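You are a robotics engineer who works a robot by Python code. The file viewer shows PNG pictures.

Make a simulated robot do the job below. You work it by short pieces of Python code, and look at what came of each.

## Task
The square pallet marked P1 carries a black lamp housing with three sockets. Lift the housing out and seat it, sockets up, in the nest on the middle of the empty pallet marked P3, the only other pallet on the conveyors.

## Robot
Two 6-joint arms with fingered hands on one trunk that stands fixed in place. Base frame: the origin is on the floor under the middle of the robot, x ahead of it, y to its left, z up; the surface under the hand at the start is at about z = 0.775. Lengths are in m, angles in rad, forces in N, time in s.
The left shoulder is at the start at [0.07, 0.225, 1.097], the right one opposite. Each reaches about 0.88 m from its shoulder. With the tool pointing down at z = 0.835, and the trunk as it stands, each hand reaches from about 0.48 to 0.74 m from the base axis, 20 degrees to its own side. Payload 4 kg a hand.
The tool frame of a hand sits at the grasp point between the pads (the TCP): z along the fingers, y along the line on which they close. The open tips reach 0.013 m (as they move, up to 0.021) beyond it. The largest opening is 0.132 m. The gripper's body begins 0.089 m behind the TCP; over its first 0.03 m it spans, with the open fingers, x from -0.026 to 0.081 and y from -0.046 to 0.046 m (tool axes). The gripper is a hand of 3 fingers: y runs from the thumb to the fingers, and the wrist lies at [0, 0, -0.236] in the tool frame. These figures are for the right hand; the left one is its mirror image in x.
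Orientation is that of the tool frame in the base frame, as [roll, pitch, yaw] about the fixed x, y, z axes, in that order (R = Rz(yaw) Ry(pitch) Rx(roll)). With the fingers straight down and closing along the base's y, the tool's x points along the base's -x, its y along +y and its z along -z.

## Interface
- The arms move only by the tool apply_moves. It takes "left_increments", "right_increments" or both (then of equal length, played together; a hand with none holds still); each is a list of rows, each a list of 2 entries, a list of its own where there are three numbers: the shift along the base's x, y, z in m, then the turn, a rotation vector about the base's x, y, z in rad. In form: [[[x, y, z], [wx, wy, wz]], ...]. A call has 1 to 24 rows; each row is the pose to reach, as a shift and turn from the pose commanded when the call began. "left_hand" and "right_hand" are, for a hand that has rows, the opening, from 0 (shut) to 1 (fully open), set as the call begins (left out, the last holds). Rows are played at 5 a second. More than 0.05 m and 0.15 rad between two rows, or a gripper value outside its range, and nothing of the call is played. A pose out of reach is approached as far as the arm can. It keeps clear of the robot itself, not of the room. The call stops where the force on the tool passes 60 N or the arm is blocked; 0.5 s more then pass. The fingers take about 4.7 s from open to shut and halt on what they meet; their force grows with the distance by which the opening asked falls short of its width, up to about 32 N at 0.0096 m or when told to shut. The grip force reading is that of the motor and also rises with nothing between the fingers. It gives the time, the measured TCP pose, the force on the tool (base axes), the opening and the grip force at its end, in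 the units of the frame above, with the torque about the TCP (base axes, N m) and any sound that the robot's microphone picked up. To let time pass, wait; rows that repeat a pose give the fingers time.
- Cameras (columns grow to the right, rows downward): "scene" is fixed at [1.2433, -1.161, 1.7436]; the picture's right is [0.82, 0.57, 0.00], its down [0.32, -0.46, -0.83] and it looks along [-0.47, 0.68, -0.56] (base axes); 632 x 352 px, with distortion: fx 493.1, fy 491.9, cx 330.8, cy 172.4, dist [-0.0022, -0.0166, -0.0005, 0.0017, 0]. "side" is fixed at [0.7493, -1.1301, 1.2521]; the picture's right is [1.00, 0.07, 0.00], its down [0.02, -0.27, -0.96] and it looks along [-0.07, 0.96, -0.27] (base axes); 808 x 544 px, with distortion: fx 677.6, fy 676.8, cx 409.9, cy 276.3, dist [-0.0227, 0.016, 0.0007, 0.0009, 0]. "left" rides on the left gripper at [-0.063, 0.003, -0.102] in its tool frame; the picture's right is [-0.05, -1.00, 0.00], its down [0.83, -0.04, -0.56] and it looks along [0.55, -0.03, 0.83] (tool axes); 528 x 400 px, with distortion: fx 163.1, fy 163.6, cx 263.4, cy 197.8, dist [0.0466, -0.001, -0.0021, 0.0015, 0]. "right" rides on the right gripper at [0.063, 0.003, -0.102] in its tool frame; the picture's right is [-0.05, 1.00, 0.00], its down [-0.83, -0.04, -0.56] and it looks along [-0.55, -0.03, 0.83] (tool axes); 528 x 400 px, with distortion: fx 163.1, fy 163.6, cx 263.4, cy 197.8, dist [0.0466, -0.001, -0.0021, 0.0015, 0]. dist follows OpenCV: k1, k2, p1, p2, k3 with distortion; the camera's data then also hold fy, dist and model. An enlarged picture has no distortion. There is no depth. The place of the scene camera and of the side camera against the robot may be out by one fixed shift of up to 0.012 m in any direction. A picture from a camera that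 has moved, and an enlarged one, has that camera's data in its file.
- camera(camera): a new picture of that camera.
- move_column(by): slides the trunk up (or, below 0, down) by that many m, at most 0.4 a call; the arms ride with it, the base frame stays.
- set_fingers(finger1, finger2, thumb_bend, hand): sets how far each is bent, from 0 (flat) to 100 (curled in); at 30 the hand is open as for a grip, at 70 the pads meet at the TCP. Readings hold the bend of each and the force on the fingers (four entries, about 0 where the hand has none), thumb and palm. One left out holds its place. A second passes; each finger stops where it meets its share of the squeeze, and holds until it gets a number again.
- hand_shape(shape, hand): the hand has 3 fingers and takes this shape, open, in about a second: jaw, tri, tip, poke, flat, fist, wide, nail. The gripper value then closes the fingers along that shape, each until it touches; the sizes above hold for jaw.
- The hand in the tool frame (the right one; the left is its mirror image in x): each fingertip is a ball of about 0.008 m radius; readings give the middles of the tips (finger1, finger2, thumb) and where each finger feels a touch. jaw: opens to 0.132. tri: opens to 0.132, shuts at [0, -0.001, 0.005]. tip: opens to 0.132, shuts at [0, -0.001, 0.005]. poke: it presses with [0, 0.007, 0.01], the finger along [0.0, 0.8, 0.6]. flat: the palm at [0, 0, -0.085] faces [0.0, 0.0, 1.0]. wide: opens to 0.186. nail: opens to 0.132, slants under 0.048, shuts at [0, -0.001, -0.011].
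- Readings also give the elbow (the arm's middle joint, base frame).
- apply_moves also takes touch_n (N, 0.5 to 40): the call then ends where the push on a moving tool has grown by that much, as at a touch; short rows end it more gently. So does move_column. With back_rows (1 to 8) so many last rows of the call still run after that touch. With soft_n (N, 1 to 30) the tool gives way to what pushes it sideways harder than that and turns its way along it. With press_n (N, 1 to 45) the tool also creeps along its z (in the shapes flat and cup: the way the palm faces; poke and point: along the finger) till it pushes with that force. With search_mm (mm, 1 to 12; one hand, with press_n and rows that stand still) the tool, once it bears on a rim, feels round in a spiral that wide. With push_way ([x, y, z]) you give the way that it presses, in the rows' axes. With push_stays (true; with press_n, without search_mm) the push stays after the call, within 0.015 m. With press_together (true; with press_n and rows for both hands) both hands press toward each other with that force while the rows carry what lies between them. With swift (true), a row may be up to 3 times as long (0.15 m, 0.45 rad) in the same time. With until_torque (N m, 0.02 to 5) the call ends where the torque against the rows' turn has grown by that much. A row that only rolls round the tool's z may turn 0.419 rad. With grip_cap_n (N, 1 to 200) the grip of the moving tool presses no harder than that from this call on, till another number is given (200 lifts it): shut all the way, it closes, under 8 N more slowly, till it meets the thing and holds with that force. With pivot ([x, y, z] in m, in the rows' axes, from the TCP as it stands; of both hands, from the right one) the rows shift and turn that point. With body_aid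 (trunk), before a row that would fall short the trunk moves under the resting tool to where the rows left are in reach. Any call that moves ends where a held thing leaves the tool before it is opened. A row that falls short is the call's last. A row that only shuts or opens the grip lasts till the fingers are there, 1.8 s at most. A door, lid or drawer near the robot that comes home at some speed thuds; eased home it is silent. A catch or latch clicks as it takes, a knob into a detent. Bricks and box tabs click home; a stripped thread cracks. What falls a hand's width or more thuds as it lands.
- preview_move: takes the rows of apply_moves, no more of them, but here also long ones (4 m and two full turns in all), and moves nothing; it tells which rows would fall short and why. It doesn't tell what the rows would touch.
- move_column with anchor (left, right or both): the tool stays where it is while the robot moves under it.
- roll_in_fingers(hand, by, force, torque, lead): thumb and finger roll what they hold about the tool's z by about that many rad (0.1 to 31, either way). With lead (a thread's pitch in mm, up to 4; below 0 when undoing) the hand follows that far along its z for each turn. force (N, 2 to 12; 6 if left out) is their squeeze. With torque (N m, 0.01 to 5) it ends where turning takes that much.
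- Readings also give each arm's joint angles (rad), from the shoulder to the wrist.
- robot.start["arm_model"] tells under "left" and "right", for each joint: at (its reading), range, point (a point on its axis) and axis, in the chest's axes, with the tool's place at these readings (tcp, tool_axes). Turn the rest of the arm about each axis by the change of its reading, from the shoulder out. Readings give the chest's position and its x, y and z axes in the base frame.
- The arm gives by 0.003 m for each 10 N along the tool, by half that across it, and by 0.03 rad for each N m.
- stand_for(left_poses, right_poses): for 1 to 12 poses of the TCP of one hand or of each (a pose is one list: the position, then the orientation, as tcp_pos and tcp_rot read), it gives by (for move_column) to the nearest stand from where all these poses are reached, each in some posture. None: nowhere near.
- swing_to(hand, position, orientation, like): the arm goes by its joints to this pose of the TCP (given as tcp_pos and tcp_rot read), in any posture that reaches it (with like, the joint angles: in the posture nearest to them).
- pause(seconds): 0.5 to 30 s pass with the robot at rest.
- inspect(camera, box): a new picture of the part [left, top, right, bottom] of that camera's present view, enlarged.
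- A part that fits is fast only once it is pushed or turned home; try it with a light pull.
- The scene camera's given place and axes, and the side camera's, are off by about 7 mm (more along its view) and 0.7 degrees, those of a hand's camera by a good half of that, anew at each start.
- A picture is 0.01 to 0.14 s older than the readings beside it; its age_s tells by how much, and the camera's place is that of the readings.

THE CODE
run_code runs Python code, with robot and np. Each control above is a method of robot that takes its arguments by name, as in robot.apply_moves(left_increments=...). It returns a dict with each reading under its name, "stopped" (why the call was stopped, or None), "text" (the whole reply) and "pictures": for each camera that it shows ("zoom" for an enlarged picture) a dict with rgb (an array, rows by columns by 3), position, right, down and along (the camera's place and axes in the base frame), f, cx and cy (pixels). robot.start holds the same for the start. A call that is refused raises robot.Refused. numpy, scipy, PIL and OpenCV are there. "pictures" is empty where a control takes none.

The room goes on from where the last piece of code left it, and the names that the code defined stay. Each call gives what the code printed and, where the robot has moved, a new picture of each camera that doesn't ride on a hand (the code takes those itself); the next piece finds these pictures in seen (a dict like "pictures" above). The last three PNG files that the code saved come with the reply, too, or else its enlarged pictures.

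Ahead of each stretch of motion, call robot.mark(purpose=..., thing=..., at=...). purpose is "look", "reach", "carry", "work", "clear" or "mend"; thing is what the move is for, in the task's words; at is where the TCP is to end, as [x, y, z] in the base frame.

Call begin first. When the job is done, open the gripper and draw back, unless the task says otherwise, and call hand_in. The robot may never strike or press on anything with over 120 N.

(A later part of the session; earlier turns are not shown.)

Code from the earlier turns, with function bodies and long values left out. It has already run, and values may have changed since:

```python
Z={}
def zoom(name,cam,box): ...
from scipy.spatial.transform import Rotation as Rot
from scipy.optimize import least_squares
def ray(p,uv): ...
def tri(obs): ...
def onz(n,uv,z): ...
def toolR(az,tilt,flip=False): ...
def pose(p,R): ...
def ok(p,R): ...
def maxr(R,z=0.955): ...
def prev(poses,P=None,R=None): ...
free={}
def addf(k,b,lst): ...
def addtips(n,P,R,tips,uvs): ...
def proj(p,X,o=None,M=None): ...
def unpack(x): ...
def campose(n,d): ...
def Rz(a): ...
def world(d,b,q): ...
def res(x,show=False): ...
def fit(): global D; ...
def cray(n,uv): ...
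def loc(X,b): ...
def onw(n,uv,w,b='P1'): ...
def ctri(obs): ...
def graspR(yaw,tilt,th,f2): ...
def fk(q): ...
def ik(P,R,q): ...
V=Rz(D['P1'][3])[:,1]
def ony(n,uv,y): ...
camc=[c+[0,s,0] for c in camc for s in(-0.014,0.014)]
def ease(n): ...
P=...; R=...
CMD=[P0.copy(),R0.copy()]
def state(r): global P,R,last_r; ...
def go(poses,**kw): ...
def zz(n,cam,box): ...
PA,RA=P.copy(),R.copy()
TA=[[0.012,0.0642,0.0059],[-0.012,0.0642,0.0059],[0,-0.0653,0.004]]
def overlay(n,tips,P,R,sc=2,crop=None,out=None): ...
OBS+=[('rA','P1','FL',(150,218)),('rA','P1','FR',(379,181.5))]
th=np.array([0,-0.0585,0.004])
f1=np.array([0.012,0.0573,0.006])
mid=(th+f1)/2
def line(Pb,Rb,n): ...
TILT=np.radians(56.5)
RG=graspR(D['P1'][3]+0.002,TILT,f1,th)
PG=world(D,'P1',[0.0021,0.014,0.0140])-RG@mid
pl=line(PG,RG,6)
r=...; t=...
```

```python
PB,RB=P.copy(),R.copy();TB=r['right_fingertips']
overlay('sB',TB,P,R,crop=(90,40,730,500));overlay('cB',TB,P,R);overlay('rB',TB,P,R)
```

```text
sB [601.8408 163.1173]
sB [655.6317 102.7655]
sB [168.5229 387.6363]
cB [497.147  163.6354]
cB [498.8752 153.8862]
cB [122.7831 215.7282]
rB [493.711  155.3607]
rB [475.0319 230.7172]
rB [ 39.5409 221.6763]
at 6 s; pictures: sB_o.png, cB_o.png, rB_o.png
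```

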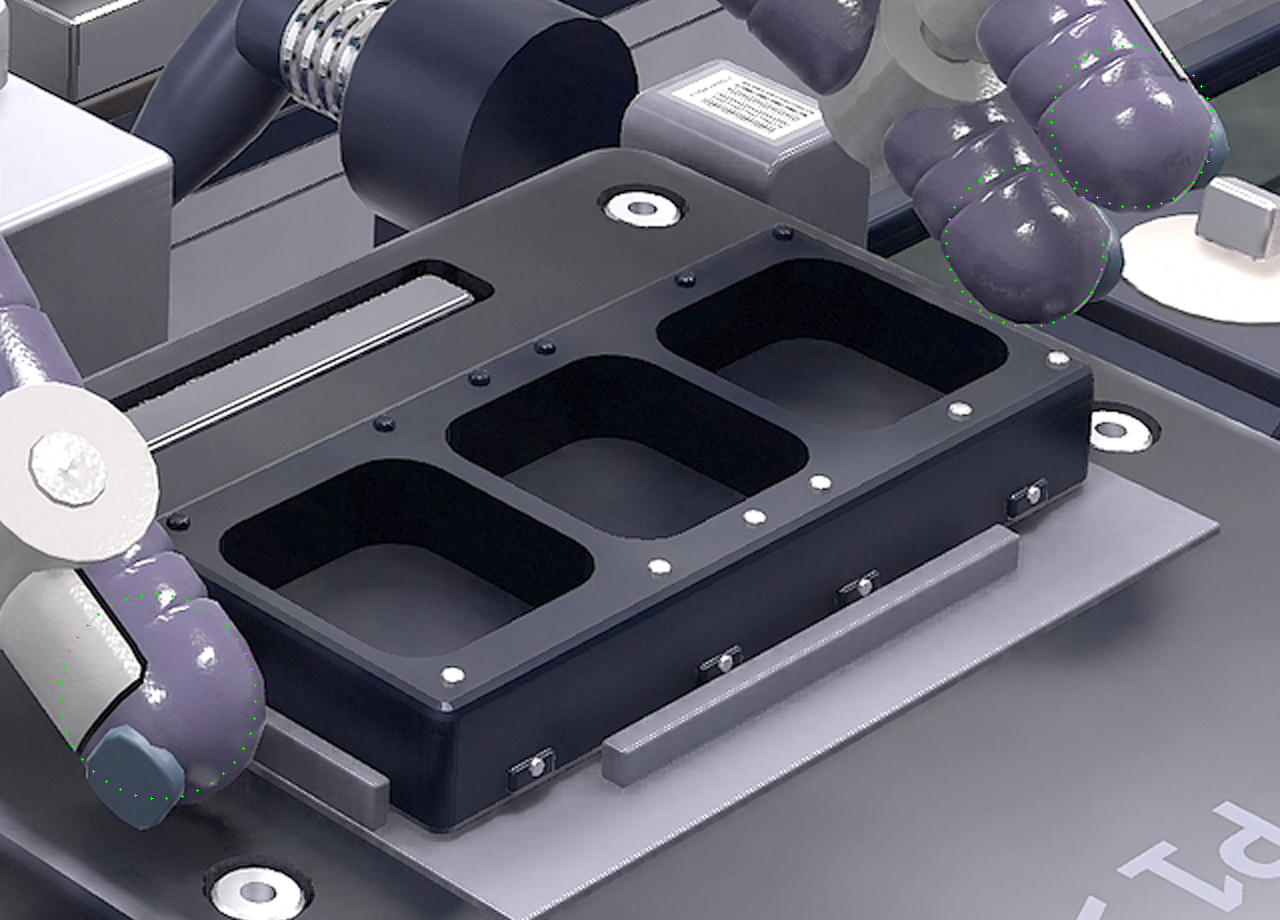

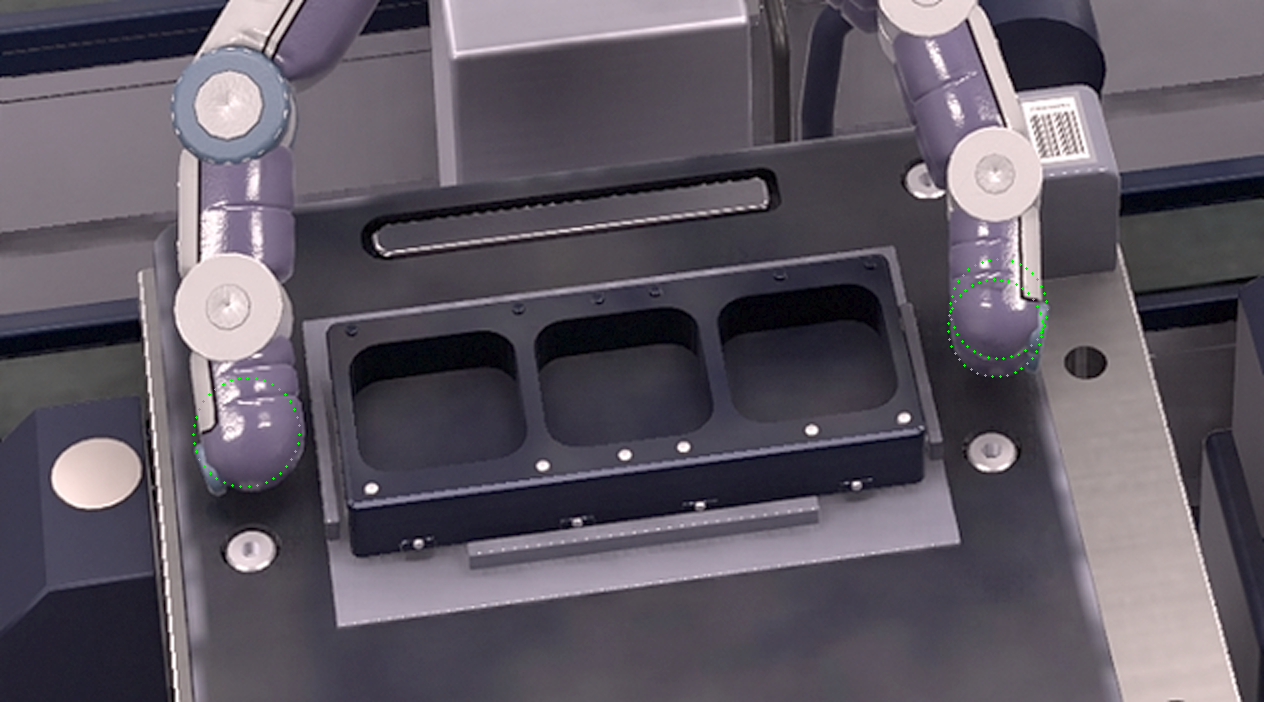

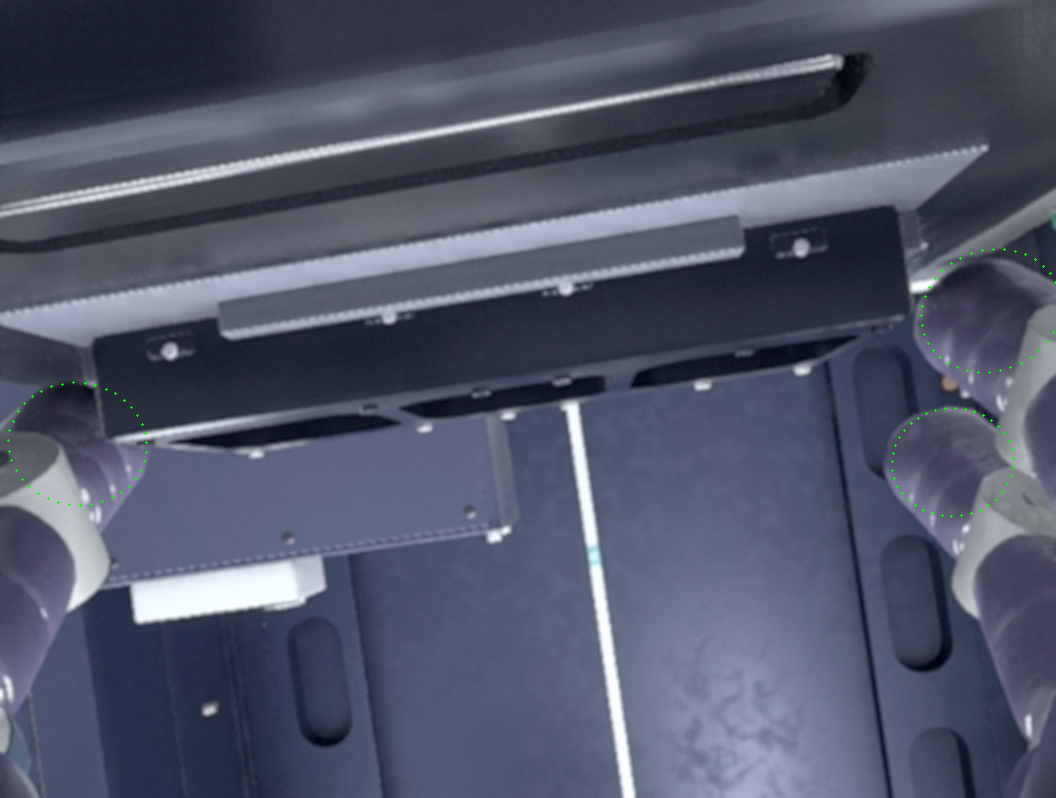

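```python
robot.mark(purpose='reach',thing='black lamp housing on pallet P1',at=list(map(float,P)))
r=go([(P,R)],right_hand=0.69,grip_cap_n=14)
for t in list(r['right_fingertips']): print(loc(P+R@np.array(t),'P1'))
zz('sC','side',[425,390,615,520]);zz('cC','scene',[265,262,352,320]);zz('rC','right',[160,110,370,250])
```

```text
time: 7.7
right_tcp_pos: [0.8042, -0.6208, 0.9633]
right_tcp_rot: [2.976, 0.967, 2.179]
right_force: [0.2, -1.2, 1.9]
right_mean force: [-0.38, -0.38, 0.55]
right_ft_torque: [-0.09, 0.04, -0.03]
right_width: 0.0846
right_grasp_force: 1.1
right_shape: jaw
right_bend: [42.0, 50.0, 44.0]
right_finger forces: [6.9, 0.0, 0.1, 0.0, 8.7, 0.0]
right_fingertips: [[0.0123, 0.0556, 0.0049], [-0.0119, 0.041, 0.0063], [-0.0005, -0.0562, 0.0056]]
right_touch: [[0.0107, 0.0491, 0.0046], -, [0.0018, -0.0506, 0.0036]]
right_joint angles: [1.923, 0.45, 0.0, 0.611, -0.944, -0.445, -0.496]
right_elbow: [0.3528, -0.3646, 1.1679]
right joints allow a turn about the tool's z of: [3.84, -2.269]
trunk travel left (down, up): [-0.63, 0.21]
chest position: [0.0196, 0.0007, 1.0964]
chest axes: [[0.9998, 0.0, -0.0189], [0.0, 1.0, 0.0], [0.0189, 0.0, 0.9998]]
[0.0587 0.0157 0.0145]
[0.0417 0.0017 0.0323]
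[-0.0538  0.0126  0.0142]
at 8 s; pictures: scene, side, sC.png, cC.png, rC.png
```

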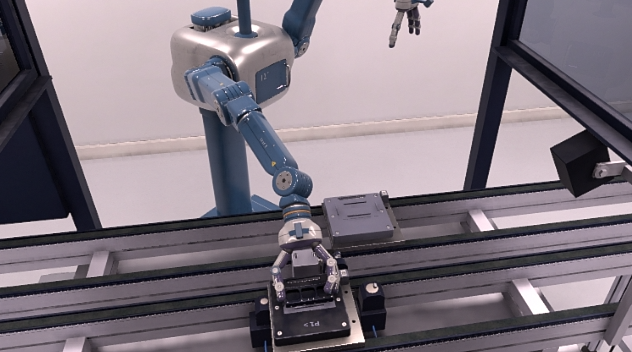

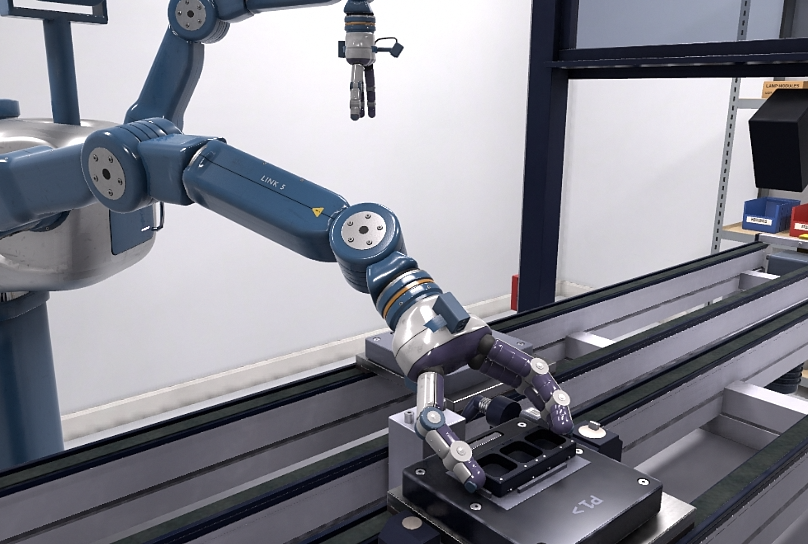

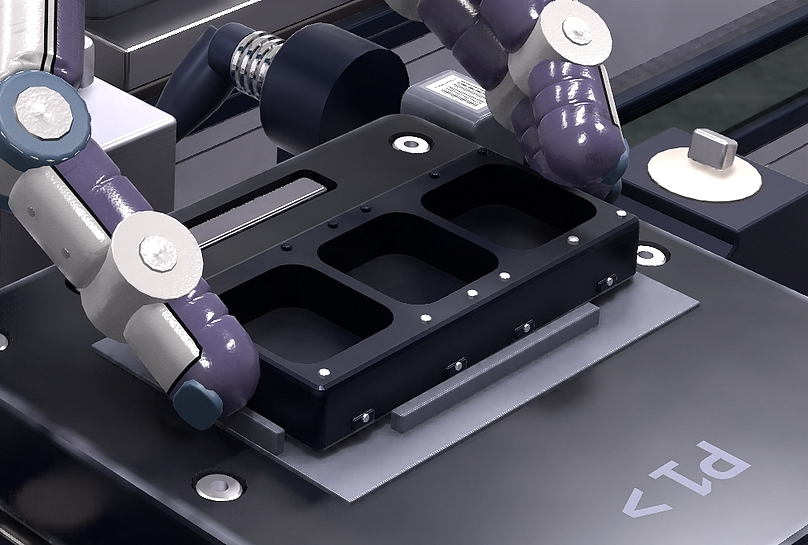

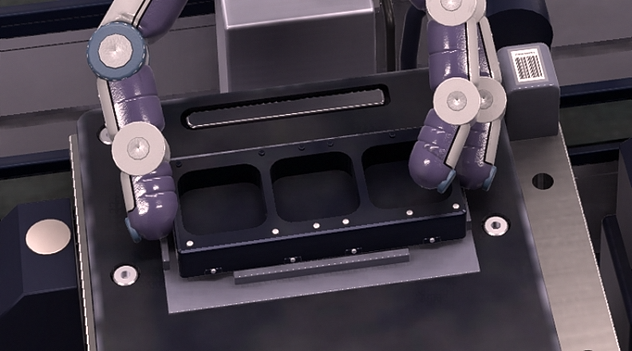

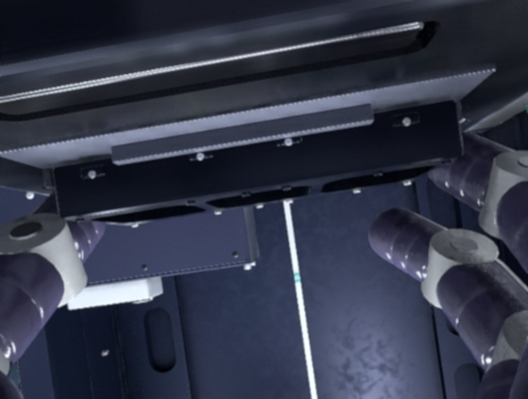

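```python
r=robot.camera(camera='right');print(r['text'])
zz('sC2','side',[425,390,615,520]);zz('cC2','scene',[265,262,352,320])
```

```text
taken
at 8 s; pictures: sC2.png, cC2.png
```

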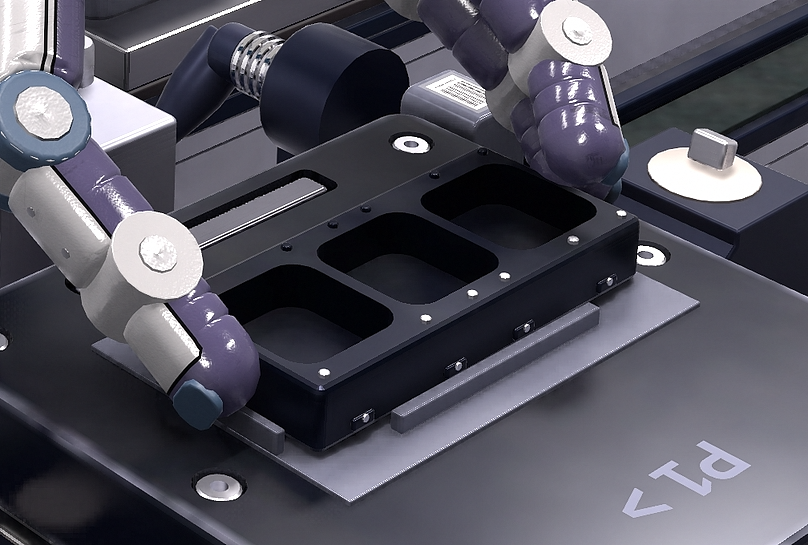

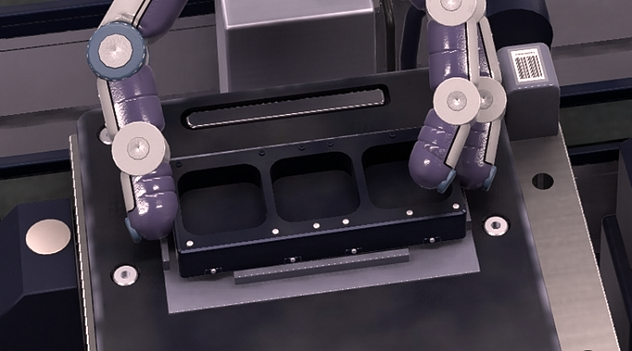

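```python
PC,RC=P.copy(),R.copy()
PL=P+[0,0,0.025]
robot.mark(purpose='carry',thing='black lamp housing',at=list(map(float,PL)))
r=go(line(PL,R,6))
for t in list(r['right_fingertips']): print(loc(P+R@np.array(t),'P1'))
zz('sD','side',[425,370,615,500]);zz('cD','scene',[265,255,352,313]);zz('rD','right',[160,110,370,250])
```

```text
time: 9.5
right_tcp_pos: [0.8042, -0.6209, 0.9878]
right_tcp_rot: [2.973, 0.967, 2.177]
right_force: [0.4, 0.6, -1.0]
right_ft_torque: [-0.01, -0.01, 0.02]
right_width: 0.0899
right_grasp_force: 0.0
right_shape: jaw
right_bend: [43.0, 45.0, 41.0]
right_finger forces: [1.8, 0.1, 0.1, 0.0, 1.8, 0.0]
right_fingertips: [[0.0116, 0.0526, 0.0051], [-0.0124, 0.0496, 0.0057], [0.0007, -0.0594, 0.0041]]
right_touch: [[0.01, 0.0469, 0.0049], -, [0.0011, -0.0511, 0.0036]]
right_joint angles: [1.965, 0.45, 0.0, 0.611, -0.904, -0.476, -0.553]
right_elbow: [0.3492, -0.3647, 1.185]
right joints allow a turn about the tool's z of: [3.84, -2.269]
trunk travel left (down, up): [-0.63, 0.21]
chest position: [0.02, 0.0007, 1.0964]
chest axes: [[0.9998, 0.0, -0.0193], [0.0, 1.0, 0.0], [0.0193, 0.0, 0.9998]]
[0.0555 0.0153 0.0393]
[0.0501 0.0015 0.0584]
[-0.057   0.0145  0.0381]
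at 10 s; pictures: scene, side, sD.png, cD.png, rD.png
```

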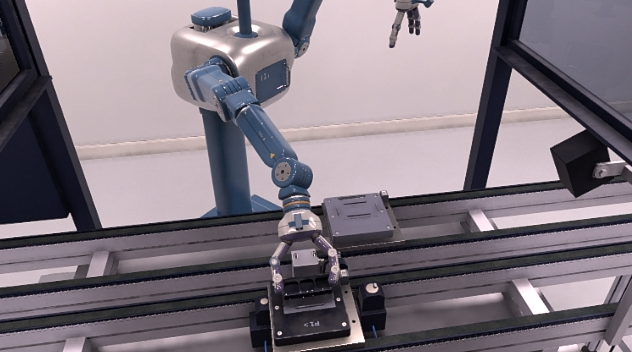

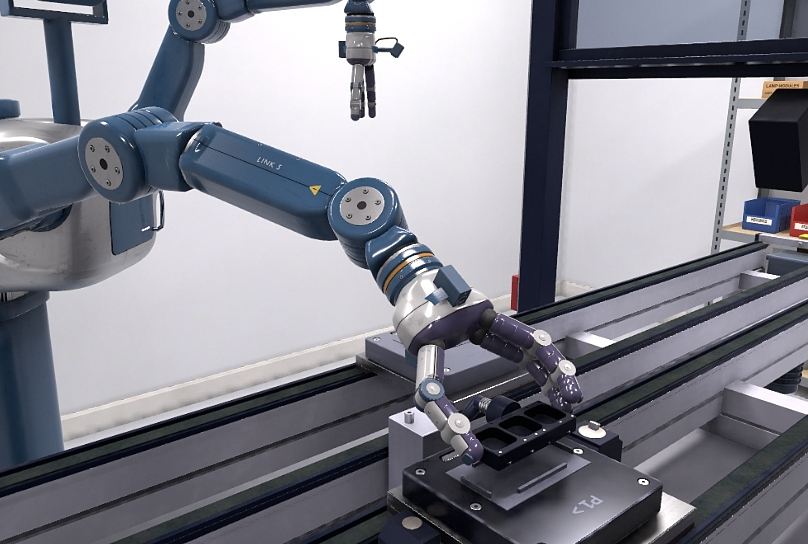

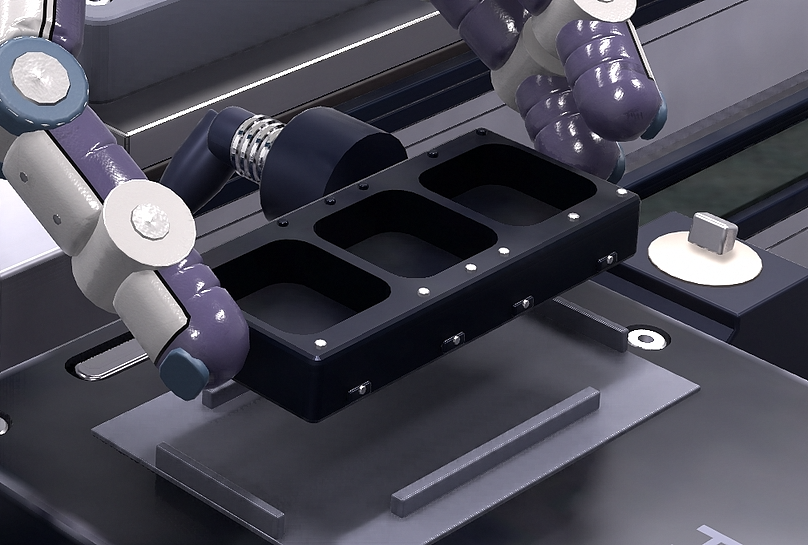

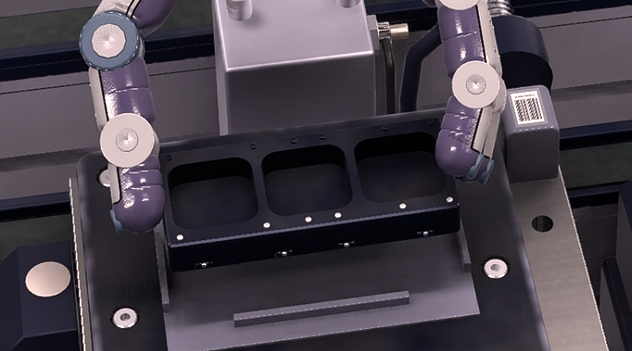

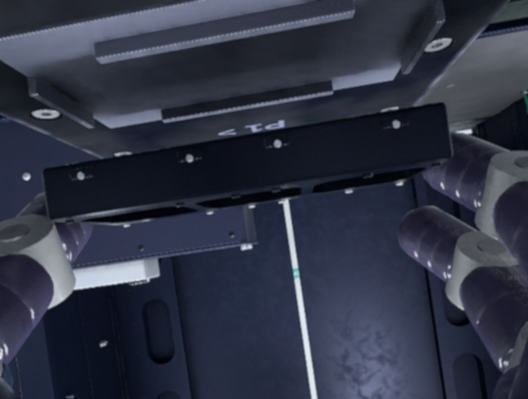

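```python
PL2=P+[0,0,0.010]+0.003*V
robot.mark(purpose='carry',thing='black lamp housing',at=list(map(float,PL2)))
r=go(line(PL2,R,5),right_hand=0.62)
for t in list(r['right_fingertips']): print(loc(P+R@np.array(t),'P1'))
zz('sE','side',[425,360,615,490]);zz('cE','scene',[265,252,352,310]);zz('rE','right',[160,110,370,250])
```

```text
time: 11.1
right_tcp_pos: [0.8014, -0.6186, 0.9967]
right_tcp_rot: [2.97, 0.97, 2.172]
right_force: [0.0, 0.6, -0.1]
right_ft_torque: [-0.02, 0.01, 0.0]
right_width: 0.0837
right_grasp_force: 3.6
right_shape: jaw
right_bend: [42.0, 48.0, 43.0]
right_finger forces: [4.0, 0.1, 0.0, 0.0, 4.1, 0.1]
right_fingertips: [[0.012, 0.054, 0.0054], [-0.0122, 0.0447, 0.0054], [0.0002, -0.0585, 0.0047]]
right_touch: [[0.0109, 0.0476, 0.005], -, [0.0003, -0.0512, 0.002]]
right_joint angles: [2.002, 0.45, 0.0, 0.648, -0.948, -0.48, -0.518]
right_elbow: [0.3463, -0.3637, 1.1928]
right joints allow a turn about the tool's z of: [3.665, -2.269]
trunk travel left (down, up): [-0.63, 0.21]
chest position: [0.02, 0.0006, 1.0964]
chest axes: [[0.9998, 0.0, -0.0192], [0.0, 1.0, 0.0], [0.0192, 0.0, 0.9998]]
[0.0566 0.0186 0.0479]
[0.0449 0.0056 0.0669]
[-0.0565  0.0174  0.0471]
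at 11 s; pictures: scene, side, sE.png, cE.png, rE.png
```

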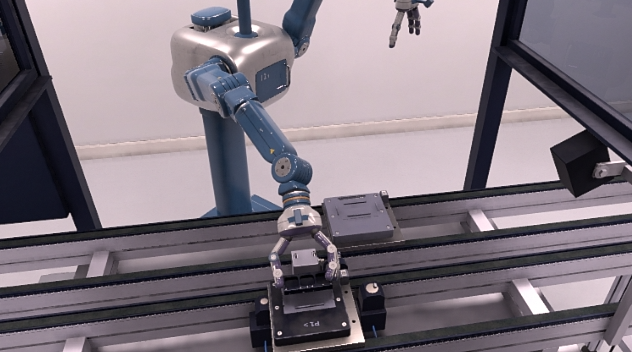

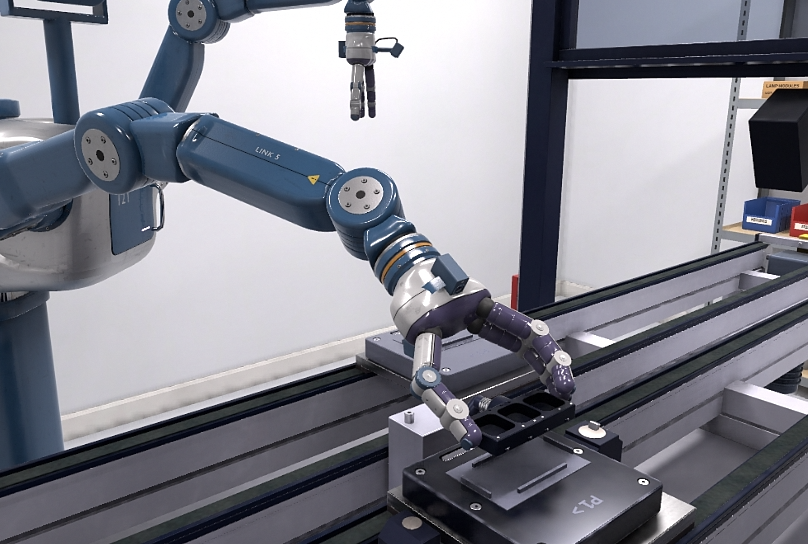

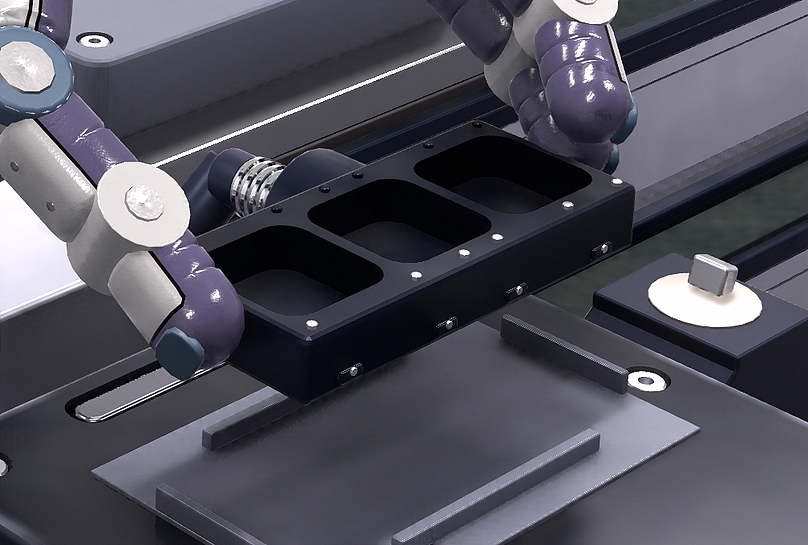

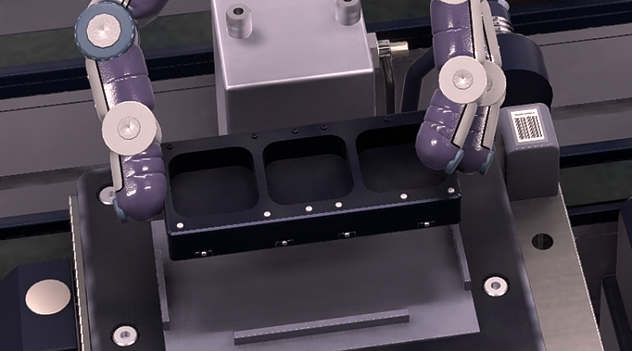

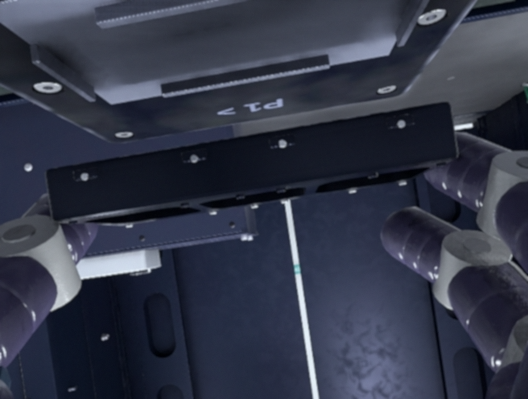

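```python
def blob(n,uv,rad=7):
    g=Z[n]['rgb'].astype(float).mean(2)
    for it in range(2):
        x,y=int(round(uv[0])),int(round(uv[1]));w=g[y-rad:y+rad+1,x-rad:x+rad+1]
        w=np.clip(w-(0.5*w.max()+0.5*np.median(w)),0,None);yy,xx=np.mgrid[-rad:rad+1,-rad:rad+1]
        uv=(x+(w*xx).sum()/w.sum(),y+(w*yy).sum()/w.sum())
    return np.array(uv)
HC=np.array([0.0026,0.014,0.0011])   # housing's bottom centre in P1
sBp=[(316,377),(419,323),(467,298),(499,281),(569,244),(619,218),(359,423),(452,371),(522,332),(606,287)]
cBp=[(185,244),(271,233),(312,227),(342,223),(405,215),(452,209),(209,272),(289,261),(350,253),(428,243)]
HM=[loc(ctri([('sB',blob('sB',a)),('cB',blob('cB',b,5))]),'P1')-HC for a,b in zip(sBp,cBp)]
sBk=[(282,252),(330,229),(363,213),(433,180),(482,156)];cBk=[(259,154),(299,149),(327.5,146),(390,138),(435,132)]
HM+=[loc(ctri([('sB',a),('cB',b)]),'P1')-HC for a,b in zip(sBk,cBk)]
HM=np.array(HM);print(HM)
def hpose(obs,b,x0):
    def f(x):
        Rh=Rot.from_rotvec(x[3:]).as_matrix()
        return np.concatenate([proj(Z[n],world(D,b,x[:3]+Rh@HM[i]),*campose(n,D))-uv for n,i,uv in obs])
    s=least_squares(f,np.r_[x0,0,0,0],loss='soft_l1');print('rms',np.sqrt(np.mean(s.fun**2)));return s.x
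sEp=[(312,323),(416,274),(464,252),(497,236),(567,204),(617,181),(354,371),(449,324),(519,290),(604,249)]
cEp=[(180,225),(267,214),(309,208),(339,204),(403,196),(451,190),(205,254),(285,243),(347,235),(427,224)]
obs=[('sE',i,blob('sE',a)) for i,a in enumerate(sEp)]+[('cE',i,blob('cE',a,5)) for i,a in enumerate(cEp)]
obs+=[('sE',10+i,np.array(a)) for i,a in enumerate([(277,209),(325,189),(358,175),(428,145),(477,124)])]
hE=hpose(obs,'P1',HC+[0,0,0.035]);print(hE)
def inhand(h,b): return R.T@(world(D,b,h[:3])-P),R.T@Rz(D[b][3])@Rot.from_rotvec(h[3:]).as_matrix()
hp,hR=inhand(hE,'P1')
NC=np.array([0.0021,0.014,0.0011])
RP=Rz(D['P3'][3])@hR.T;PP=world(D,'P3',NC)-RP@hp
print(PP,Rot.from_matrix(RP@R.T).as_rotvec(),min(loc(PP+RP@c,'P3')[2] for c in camc))
PH3=PP+[0,0,0.014];v=Rot.from_matrix(RP@R.T).as_rotvec()
carry=[]
for s in ease(18):
    p=P+(PH3-P)*s;p[2]+=0.028*np.sin(np.pi*s)**0.7 if s<1 else 0
    carry.append((p,Rot.from_rotvec(v*s).as_matrix()@R));print(loc(p+carry[-1][1]@hp,'P3'))
print(prev(carry+[(PP,RP)],P,R)['text'])
```

```text
[[-0.0456 -0.0178  0.0146]
 [-0.0166 -0.0178  0.0146]
 [-0.0026 -0.0179  0.0146]
 [ 0.0074 -0.0179  0.0146]
 [ 0.0295 -0.0178  0.0146]
 [ 0.0454 -0.0178  0.0146]
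 [-0.0386 -0.0223  0.0049]
 [-0.0115 -0.0222  0.0048]
 [ 0.0095 -0.0223  0.0049]
 [ 0.0364 -0.0223  0.0049]
 [-0.0165  0.0179  0.0141]
 [-0.0025  0.0177  0.0143]
 [ 0.0075  0.0175  0.0143]
 [ 0.0295  0.0176  0.0142]
 [ 0.0455  0.0176  0.0143]]
rms 0.3305157203208146
[0.0027 0.0176 0.0363 0.0089 0.0036 0.006 ]
[ 0.7278 -0.3162  0.9618] [-0.0038 -0.0088 -0.0051] 0.017570645160804532
[-0.1589 -0.2495  0.0378]
[-0.1552 -0.2435  0.0407]
[-0.1492 -0.2337  0.0439]
[-0.1411 -0.2204  0.0472]
[-0.1311 -0.2041  0.0502]
[-0.1196 -0.1851  0.0527]
[-0.1067 -0.1642  0.0543]
[-0.0931 -0.1418  0.0546]
[-0.079  -0.1187  0.0535]
[-0.0649 -0.0957  0.051 ]
[-0.0513 -0.0733  0.0471]
[-0.0385 -0.0524  0.0423]
[-0.0269 -0.0334  0.0368]
[-0.0169 -0.0171  0.0312]
[-0.0088 -0.0038  0.0259]
[-0.0028  0.006   0.0211]
[0.0009 0.012  0.0173]
[0.0021 0.014  0.0151]
every row is in reach
right fingertips at the last pose, as now bent (base frame): [[0.765, -0.277, 0.956], [0.765, -0.294, 0.976], [0.686, -0.357, 0.955]]
at 11 s; pictures: scene, side
```

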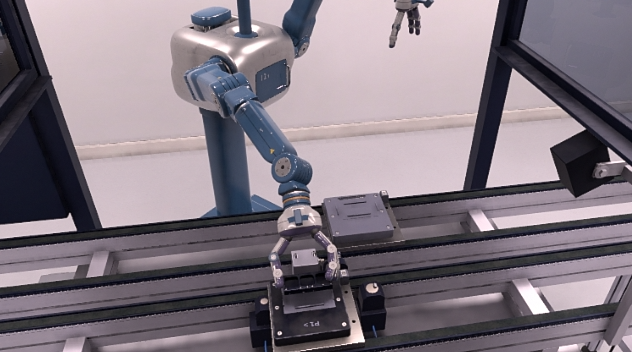

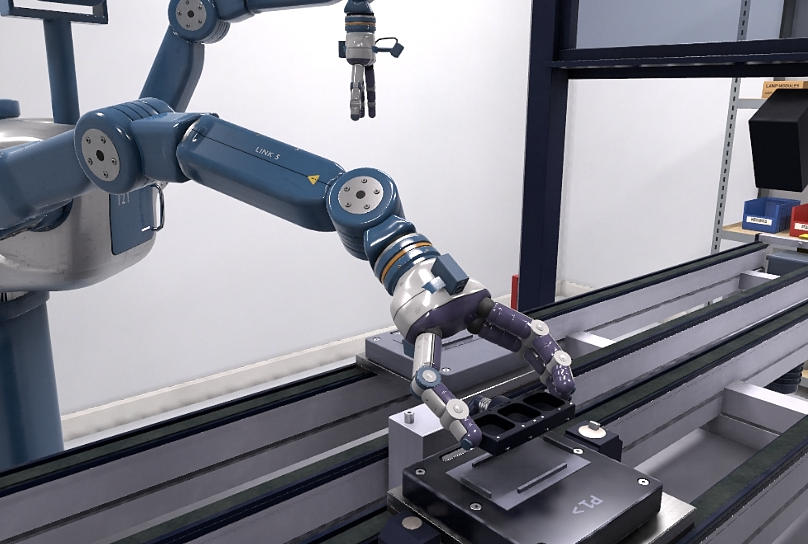

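```python
robot.mark(purpose='carry',thing='black lamp housing to the nest of pallet P3',at=list(map(float,PP)))
r=go(carry,right_hand=0.58)
print(loc(P+R@hp,'P3'),Rot.from_matrix(Rz(-D['P3'][3])@R@hR).as_rotvec())
zz('sF','side',[380,290,510,378]);zz('cF','scene',[320,188,398,236]);zz('rF','right',[150,90,380,250])
def measure(ns,nc,b='P3'):
    obs=[]
    for n,rad in((ns,9),(nc,7)):
        for i in range(10):
            uv=proj(Z[n],P+R@(hp+hR@HM[i]),*campose(n,D));u2=blob(n,uv,rad);obs.append((n,i,u2));print(n,i,uv.round(1),(u2-uv).round(1))
    return obs
obs=measure('sF','cF');hF=hpose(obs,'P3',NC+[0,0,0.014]);print(hF)
```

```text
time: 16.0
right_tcp_pos: [0.7258, -0.3149, 0.9775]
right_tcp_rot: [2.952, 0.995, 2.152]
right_force: [-0.6, -0.8, -0.3]
right_ft_torque: [0.01, -0.02, 0.04]
right_width: 0.0788
right_grasp_force: 7.7
right_shape: jaw
right_bend: [42.0, 52.0, 45.0]
right_finger forces: [8.9, 0.1, 0.0, 0.0, 8.8, 0.0]
right_fingertips: [[0.0123, 0.0545, 0.0049], [-0.0125, 0.038, 0.0054], [-0.0007, -0.055, 0.0038]]
right_touch: [[0.0115, 0.0494, 0.0053], -, [0.0012, -0.0494, 0.0021]]
right_joint angles: [2.395, -0.136, 0.0, 1.581, -1.515, -0.625, 0.693]
right_elbow: [0.308, -0.1817, 1.3061]
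right joints allow a turn about the tool's z of: [2.269, -3.665]
trunk travel left (down, up): [-0.63, 0.21]
chest position: [0.0198, 0.0007, 1.0963]
chest axes: [[0.9998, 0.0, -0.0191], [0.0, 1.0, 0.0], [0.0191, 0.0, 0.9998]]
[0.0017 0.016  0.0168] [-0.0175 -0.0013  0.0001]
sF 0 [268.  218.5] [6.4 1.3]
sF 1 [377.2 187.4] [ 4.1 -0.4]
sF 2 [428.2 172.9] [ 4.3 -1.7]
sF 3 [464.  162.6] [ 4.2 -2.1]
sF 4 [540.8 140.9] [ 3.9 -2.3]
sF 5 [595.2 125.3] [ 4.3 -3.1]
sF 6 [309.8 263.7] [ 5.3 -1.7]
sF 7 [410.3 234.2] [ 4.9 -2.2]
sF 8 [485.9 211.4] [ 4.5 -2.2]
sF 9 [579.1 183.8] [ 4.2 -2.6]
cF 0 [181.6 129.2] [ 2.8 -0.5]
cF 1 [264.4 120.2] [ 2.7 -0.5]
cF 2 [304.1 116. ] [ 2.9 -0.6]
cF 3 [332.5 112.8] [ 2.9 -0.6]
cF 4 [394.6 106.2] [ 2.7 -0.8]
cF 5 [439.5 101.3] [ 3.2 -1. ]
cF 6 [203.7 157.3] [ 2.5 -0.7]
cF 7 [280.7 148.9] [ 2.5 -0.4]
cF 8 [340.2 142.3] [ 2.5 -0.9]
cF 9 [415.9 134. ] [ 3.1 -0.7]
rms 0.5518742964415148
[ 0.0026  0.0156  0.017  -0.0225 -0.0057  0.0018]
at 16 s; pictures: scene, side, sF.png, cF.png, rF.png
```

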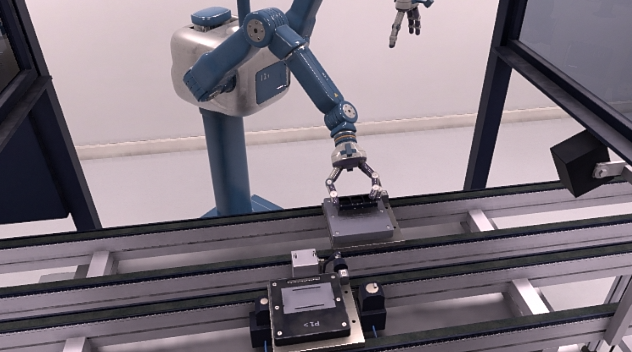

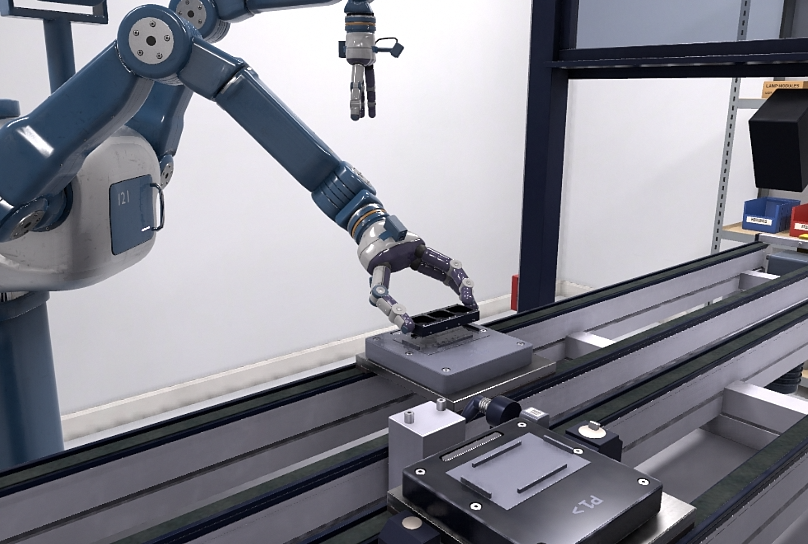

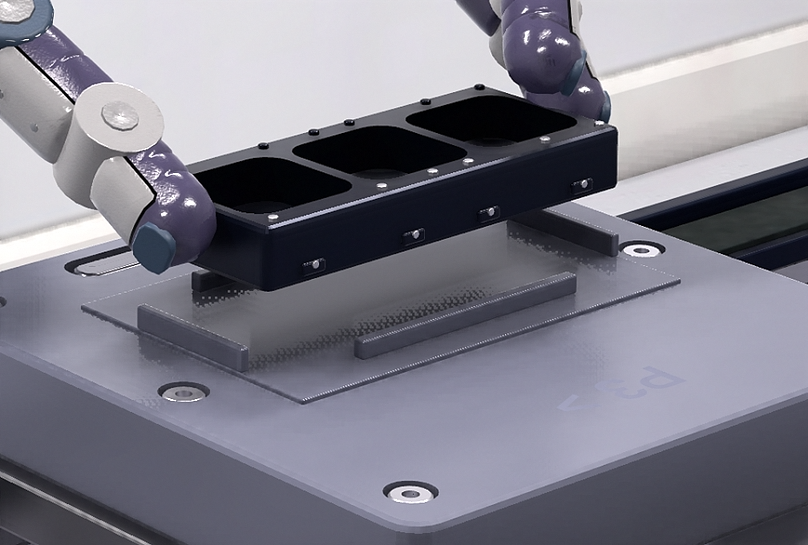

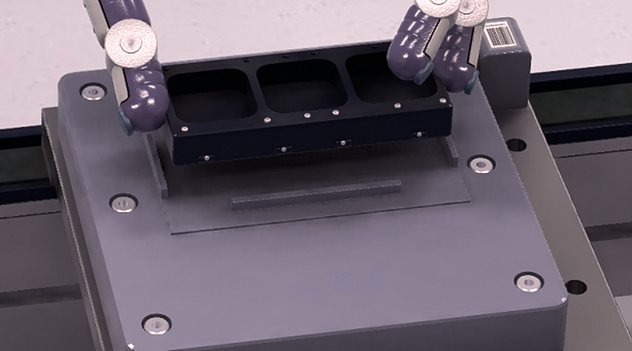

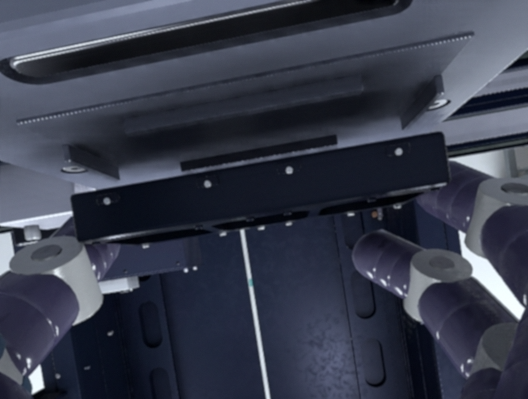

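```python
obs+=[('sF',10+i,np.array(a)) for i,a in enumerate([(262,145),(314,131),(350,121.5),(426,101),(479,86)])]
hF=hpose(obs,'P3',NC+[0,0,0.014]);print(hF)
hp,hR=inhand(hF,'P3')
RP=Rz(D['P3'][3])@hR.T;PP=world(D,'P3',NC)-RP@hp
v=Rot.from_matrix(RP@R.T).as_rotvec()
down=[]
for s,h in [(0.35,0.0135),(0.75,0.0105),(1,0.0075),(1,0.005),(1,0.003),(1,0.0015),(1,0.0003),(1,-0.0007)]:
    p=P+(PP-P)*s;p[2]=PP[2]+h;down.append((p,Rot.from_rotvec(v*s).as_matrix()@R))
robot.mark(purpose='carry',thing='black lamp housing into the nest of pallet P3',at=list(map(float,PP)))
r=go(down,touch_n=4)
print(loc(P+R@hp,'P3'),Rot.from_matrix(Rz(-D['P3'][3])@R@hR).as_rotvec())
zz('sG','side',[380,290,510,378]);zz('cG','scene',[320,188,398,236]);zz('rG','right',[150,90,380,250])
obs=[o for o in measure('sG','cG') if o[1]<6];hG=hpose(obs,'P3',NC);print(hG)
```

```text
rms 0.5679948774482493
[ 0.0025  0.0158  0.0173 -0.0065 -0.0041  0.0038]
time: 18.0
right_tcp_pos: [0.7267, -0.3173, 0.9619]
right_tcp_rot: [2.959, 0.995, 2.157]
right_force: [-1.3, -0.3, 1.0]
right_ft_torque: [-0.06, 0.05, 0.04]
right_width: 0.0792
right_grasp_force: 8.2
right_shape: jaw
right_bend: [42.0, 52.0, 44.0]
right_finger forces: [8.4, 0.1, 0.0, 0.1, 8.9, 0.1]
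right_fingertips: [[0.0123, 0.0545, 0.0049], [-0.0125, 0.038, 0.0054], [-0.0001, -0.0556, 0.0043]]
right_touch: [[0.0106, 0.0491, 0.0044], -, [0.0008, -0.0489, 0.0026]]
right_joint angles: [2.358, -0.133, 0.0, 1.573, -1.553, -0.628, 0.737]
right_elbow: [0.3178, -0.1872, 1.3016]
right joints allow a turn about the tool's z of: [2.269, -3.665]
trunk travel left (down, up): [-0.63, 0.21]
chest position: [0.0197, 0.0007, 1.0964]
chest axes: [[0.9998, 0.0, -0.019], [0.0, 1.0, 0.0], [0.019, 0.0, 0.9998]]
[0.0014 0.0135 0.0017] [-0.0057 -0.0004  0.003 ]
sG 0 [276.  296.4] [-1.7  2.7]
sG 1 [384.5 263.6] [-2.1  2.2]
sG 2 [435.3 248.4] [-2.7  2.1]
sG 3 [470.8 237.6] [-2.7  2.1]
sG 4 [547.1 214.7] [-3.  2.]
sG 5 [601.1 198.4] [ 6.  -1.1]
sG 6 [317.3 341.2] [-1.7  2.4]
sG 7 [417.2 310.2] [-2.2  1.8]
sG 8 [492.3 286.3] [-2.9  2. ]
sG 9 [584.8 257.4] [-2.6  2.1]
cG 0 [182.1 168.9] [ 0.7 -0.2]
cG 1 [264.4 159.8] [ 0.9 -0.4]
cG 2 [303.9 155.4] [ 0.6 -0.4]
cG 3 [332.1 152.3] [ 0.6 -0.5]
cG 4 [393.9 145.4] [ 0.4 -0.5]
cG 5 [438.5 140.5] [ 0.8 -0.8]
cG 6 [204.  196.7] [ 0.8 -0.3]
cG 7 [280.6 188.2] [ 0.3 -0.8]
cG 8 [339.7 181.4] [-0.  -0.8]
cG 9 [415. 173.] [ 0.6 -1. ]
rms 1.66543781553992
[ 0.0019 -0.0227  0.0278  3.2683  0.001   0.0108]
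at 18 s; pictures: scene, side, sG.png, cG.png, rG.png
```

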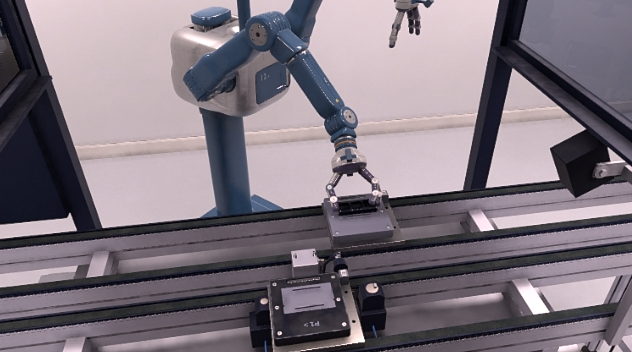

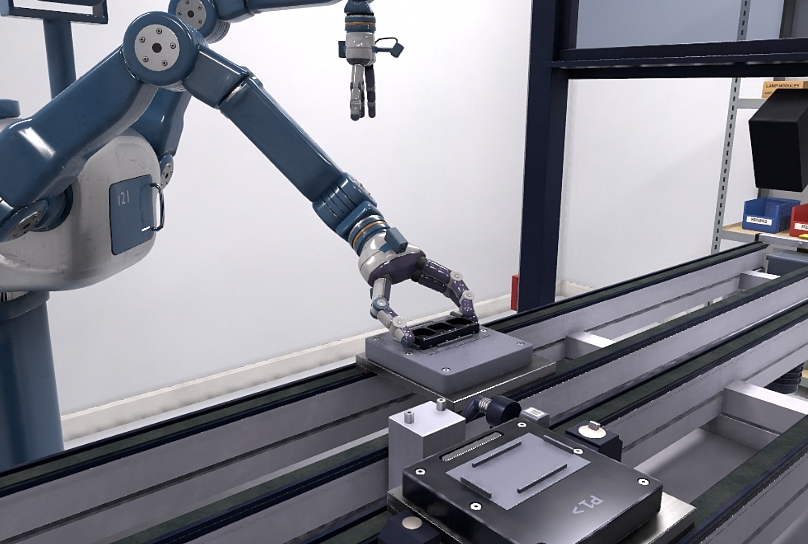

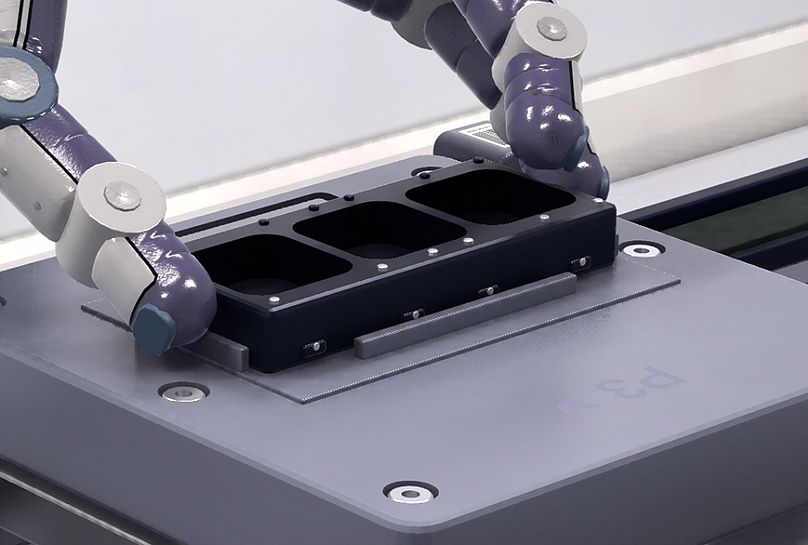

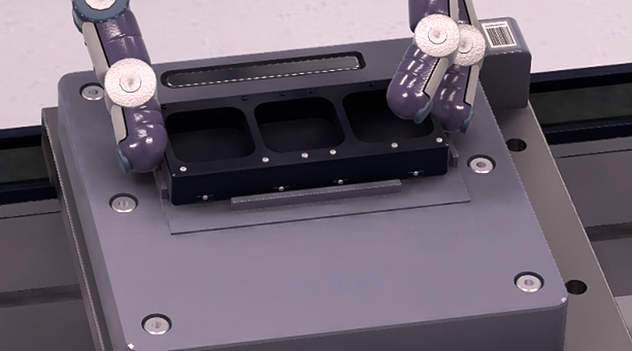

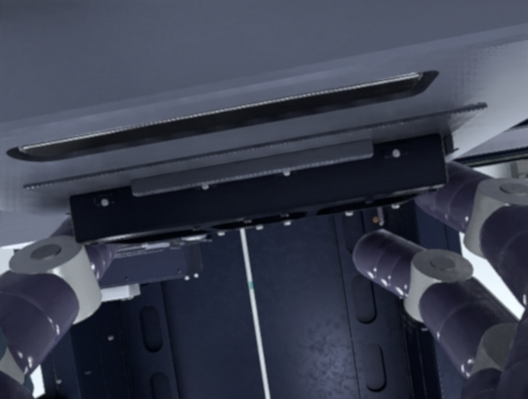

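```python
import io,contextlib
with contextlib.redirect_stdout(io.StringIO()): obs=[o for o in measure('sG','cG') if (o[0],o[1])!=('sG',5)]
obs+=[('sG',10+i,np.array(a)) for i,a in enumerate([(263,222),(314,207),(350,197),(425,175),(478,160)])]
hG=hpose(obs,'P3',NC);print(hG,hG[:3]-NC)
if abs(hG[2]-NC[2])<0.001 and np.abs(hG[3:]).max()<0.03:
    PO=P+[0,0,0.12]+0.07*V
    robot.mark(purpose='clear',thing='black lamp housing',at=list(map(float,PO)))
    r=go([(P,R)],right_hand=0.88)
    for t in list(r['right_fingertips']): print(loc(P+R@np.array(t),'P3'))
    zz('sH','side',[380,290,510,378]);zz('cH','scene',[320,188,398,236])
```

```text
rms 0.2937363384259055
[ 0.0019  0.0148  0.001   0.0032 -0.0006  0.0074] [-0.0002  0.0008 -0.0001]
time: 19.4
right_tcp_pos: [0.7276, -0.3172, 0.9605]
right_tcp_rot: [2.955, 0.994, 2.154]
right_force: [0.1, -0.4, -0.1]
right_mean force: [-0.24, -0.02, 0.62]
right_ft_torque: [0.01, -0.02, 0.04]
right_width: 0.1155
right_grasp_force: 0.1
right_shape: jaw
right_bend: [35.0, 35.0, 35.0]
right_finger forces: [0.0, 0.0, 0.0, 0.0, 0.0, 0.1]
right_fingertips: [[0.0121, 0.0653, 0.0049], [-0.0117, 0.0656, 0.005], [-0.0002, -0.0669, 0.0046]]
right_joint angles: [2.358, -0.131, 0.0, 1.576, -1.559, -0.628, 0.742]
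right_elbow: [0.3157, -0.1827, 1.3018]
right joints allow a turn about the tool's z of: [2.269, -3.665]
trunk travel left (down, up): [-0.63, 0.21]
chest position: [0.02, 0.0007, 1.0963]
chest axes: [[0.9998, 0.0, -0.0192], [0.0, 1.0, 0.0], [0.0192, 0.0, 0.9998]]
[0.0664 0.014  0.0128]
[0.0641 0.0012 0.0327]
[-0.0663  0.0138  0.0099]
at 19 s; pictures: scene, side, sH.png, cH.png
```

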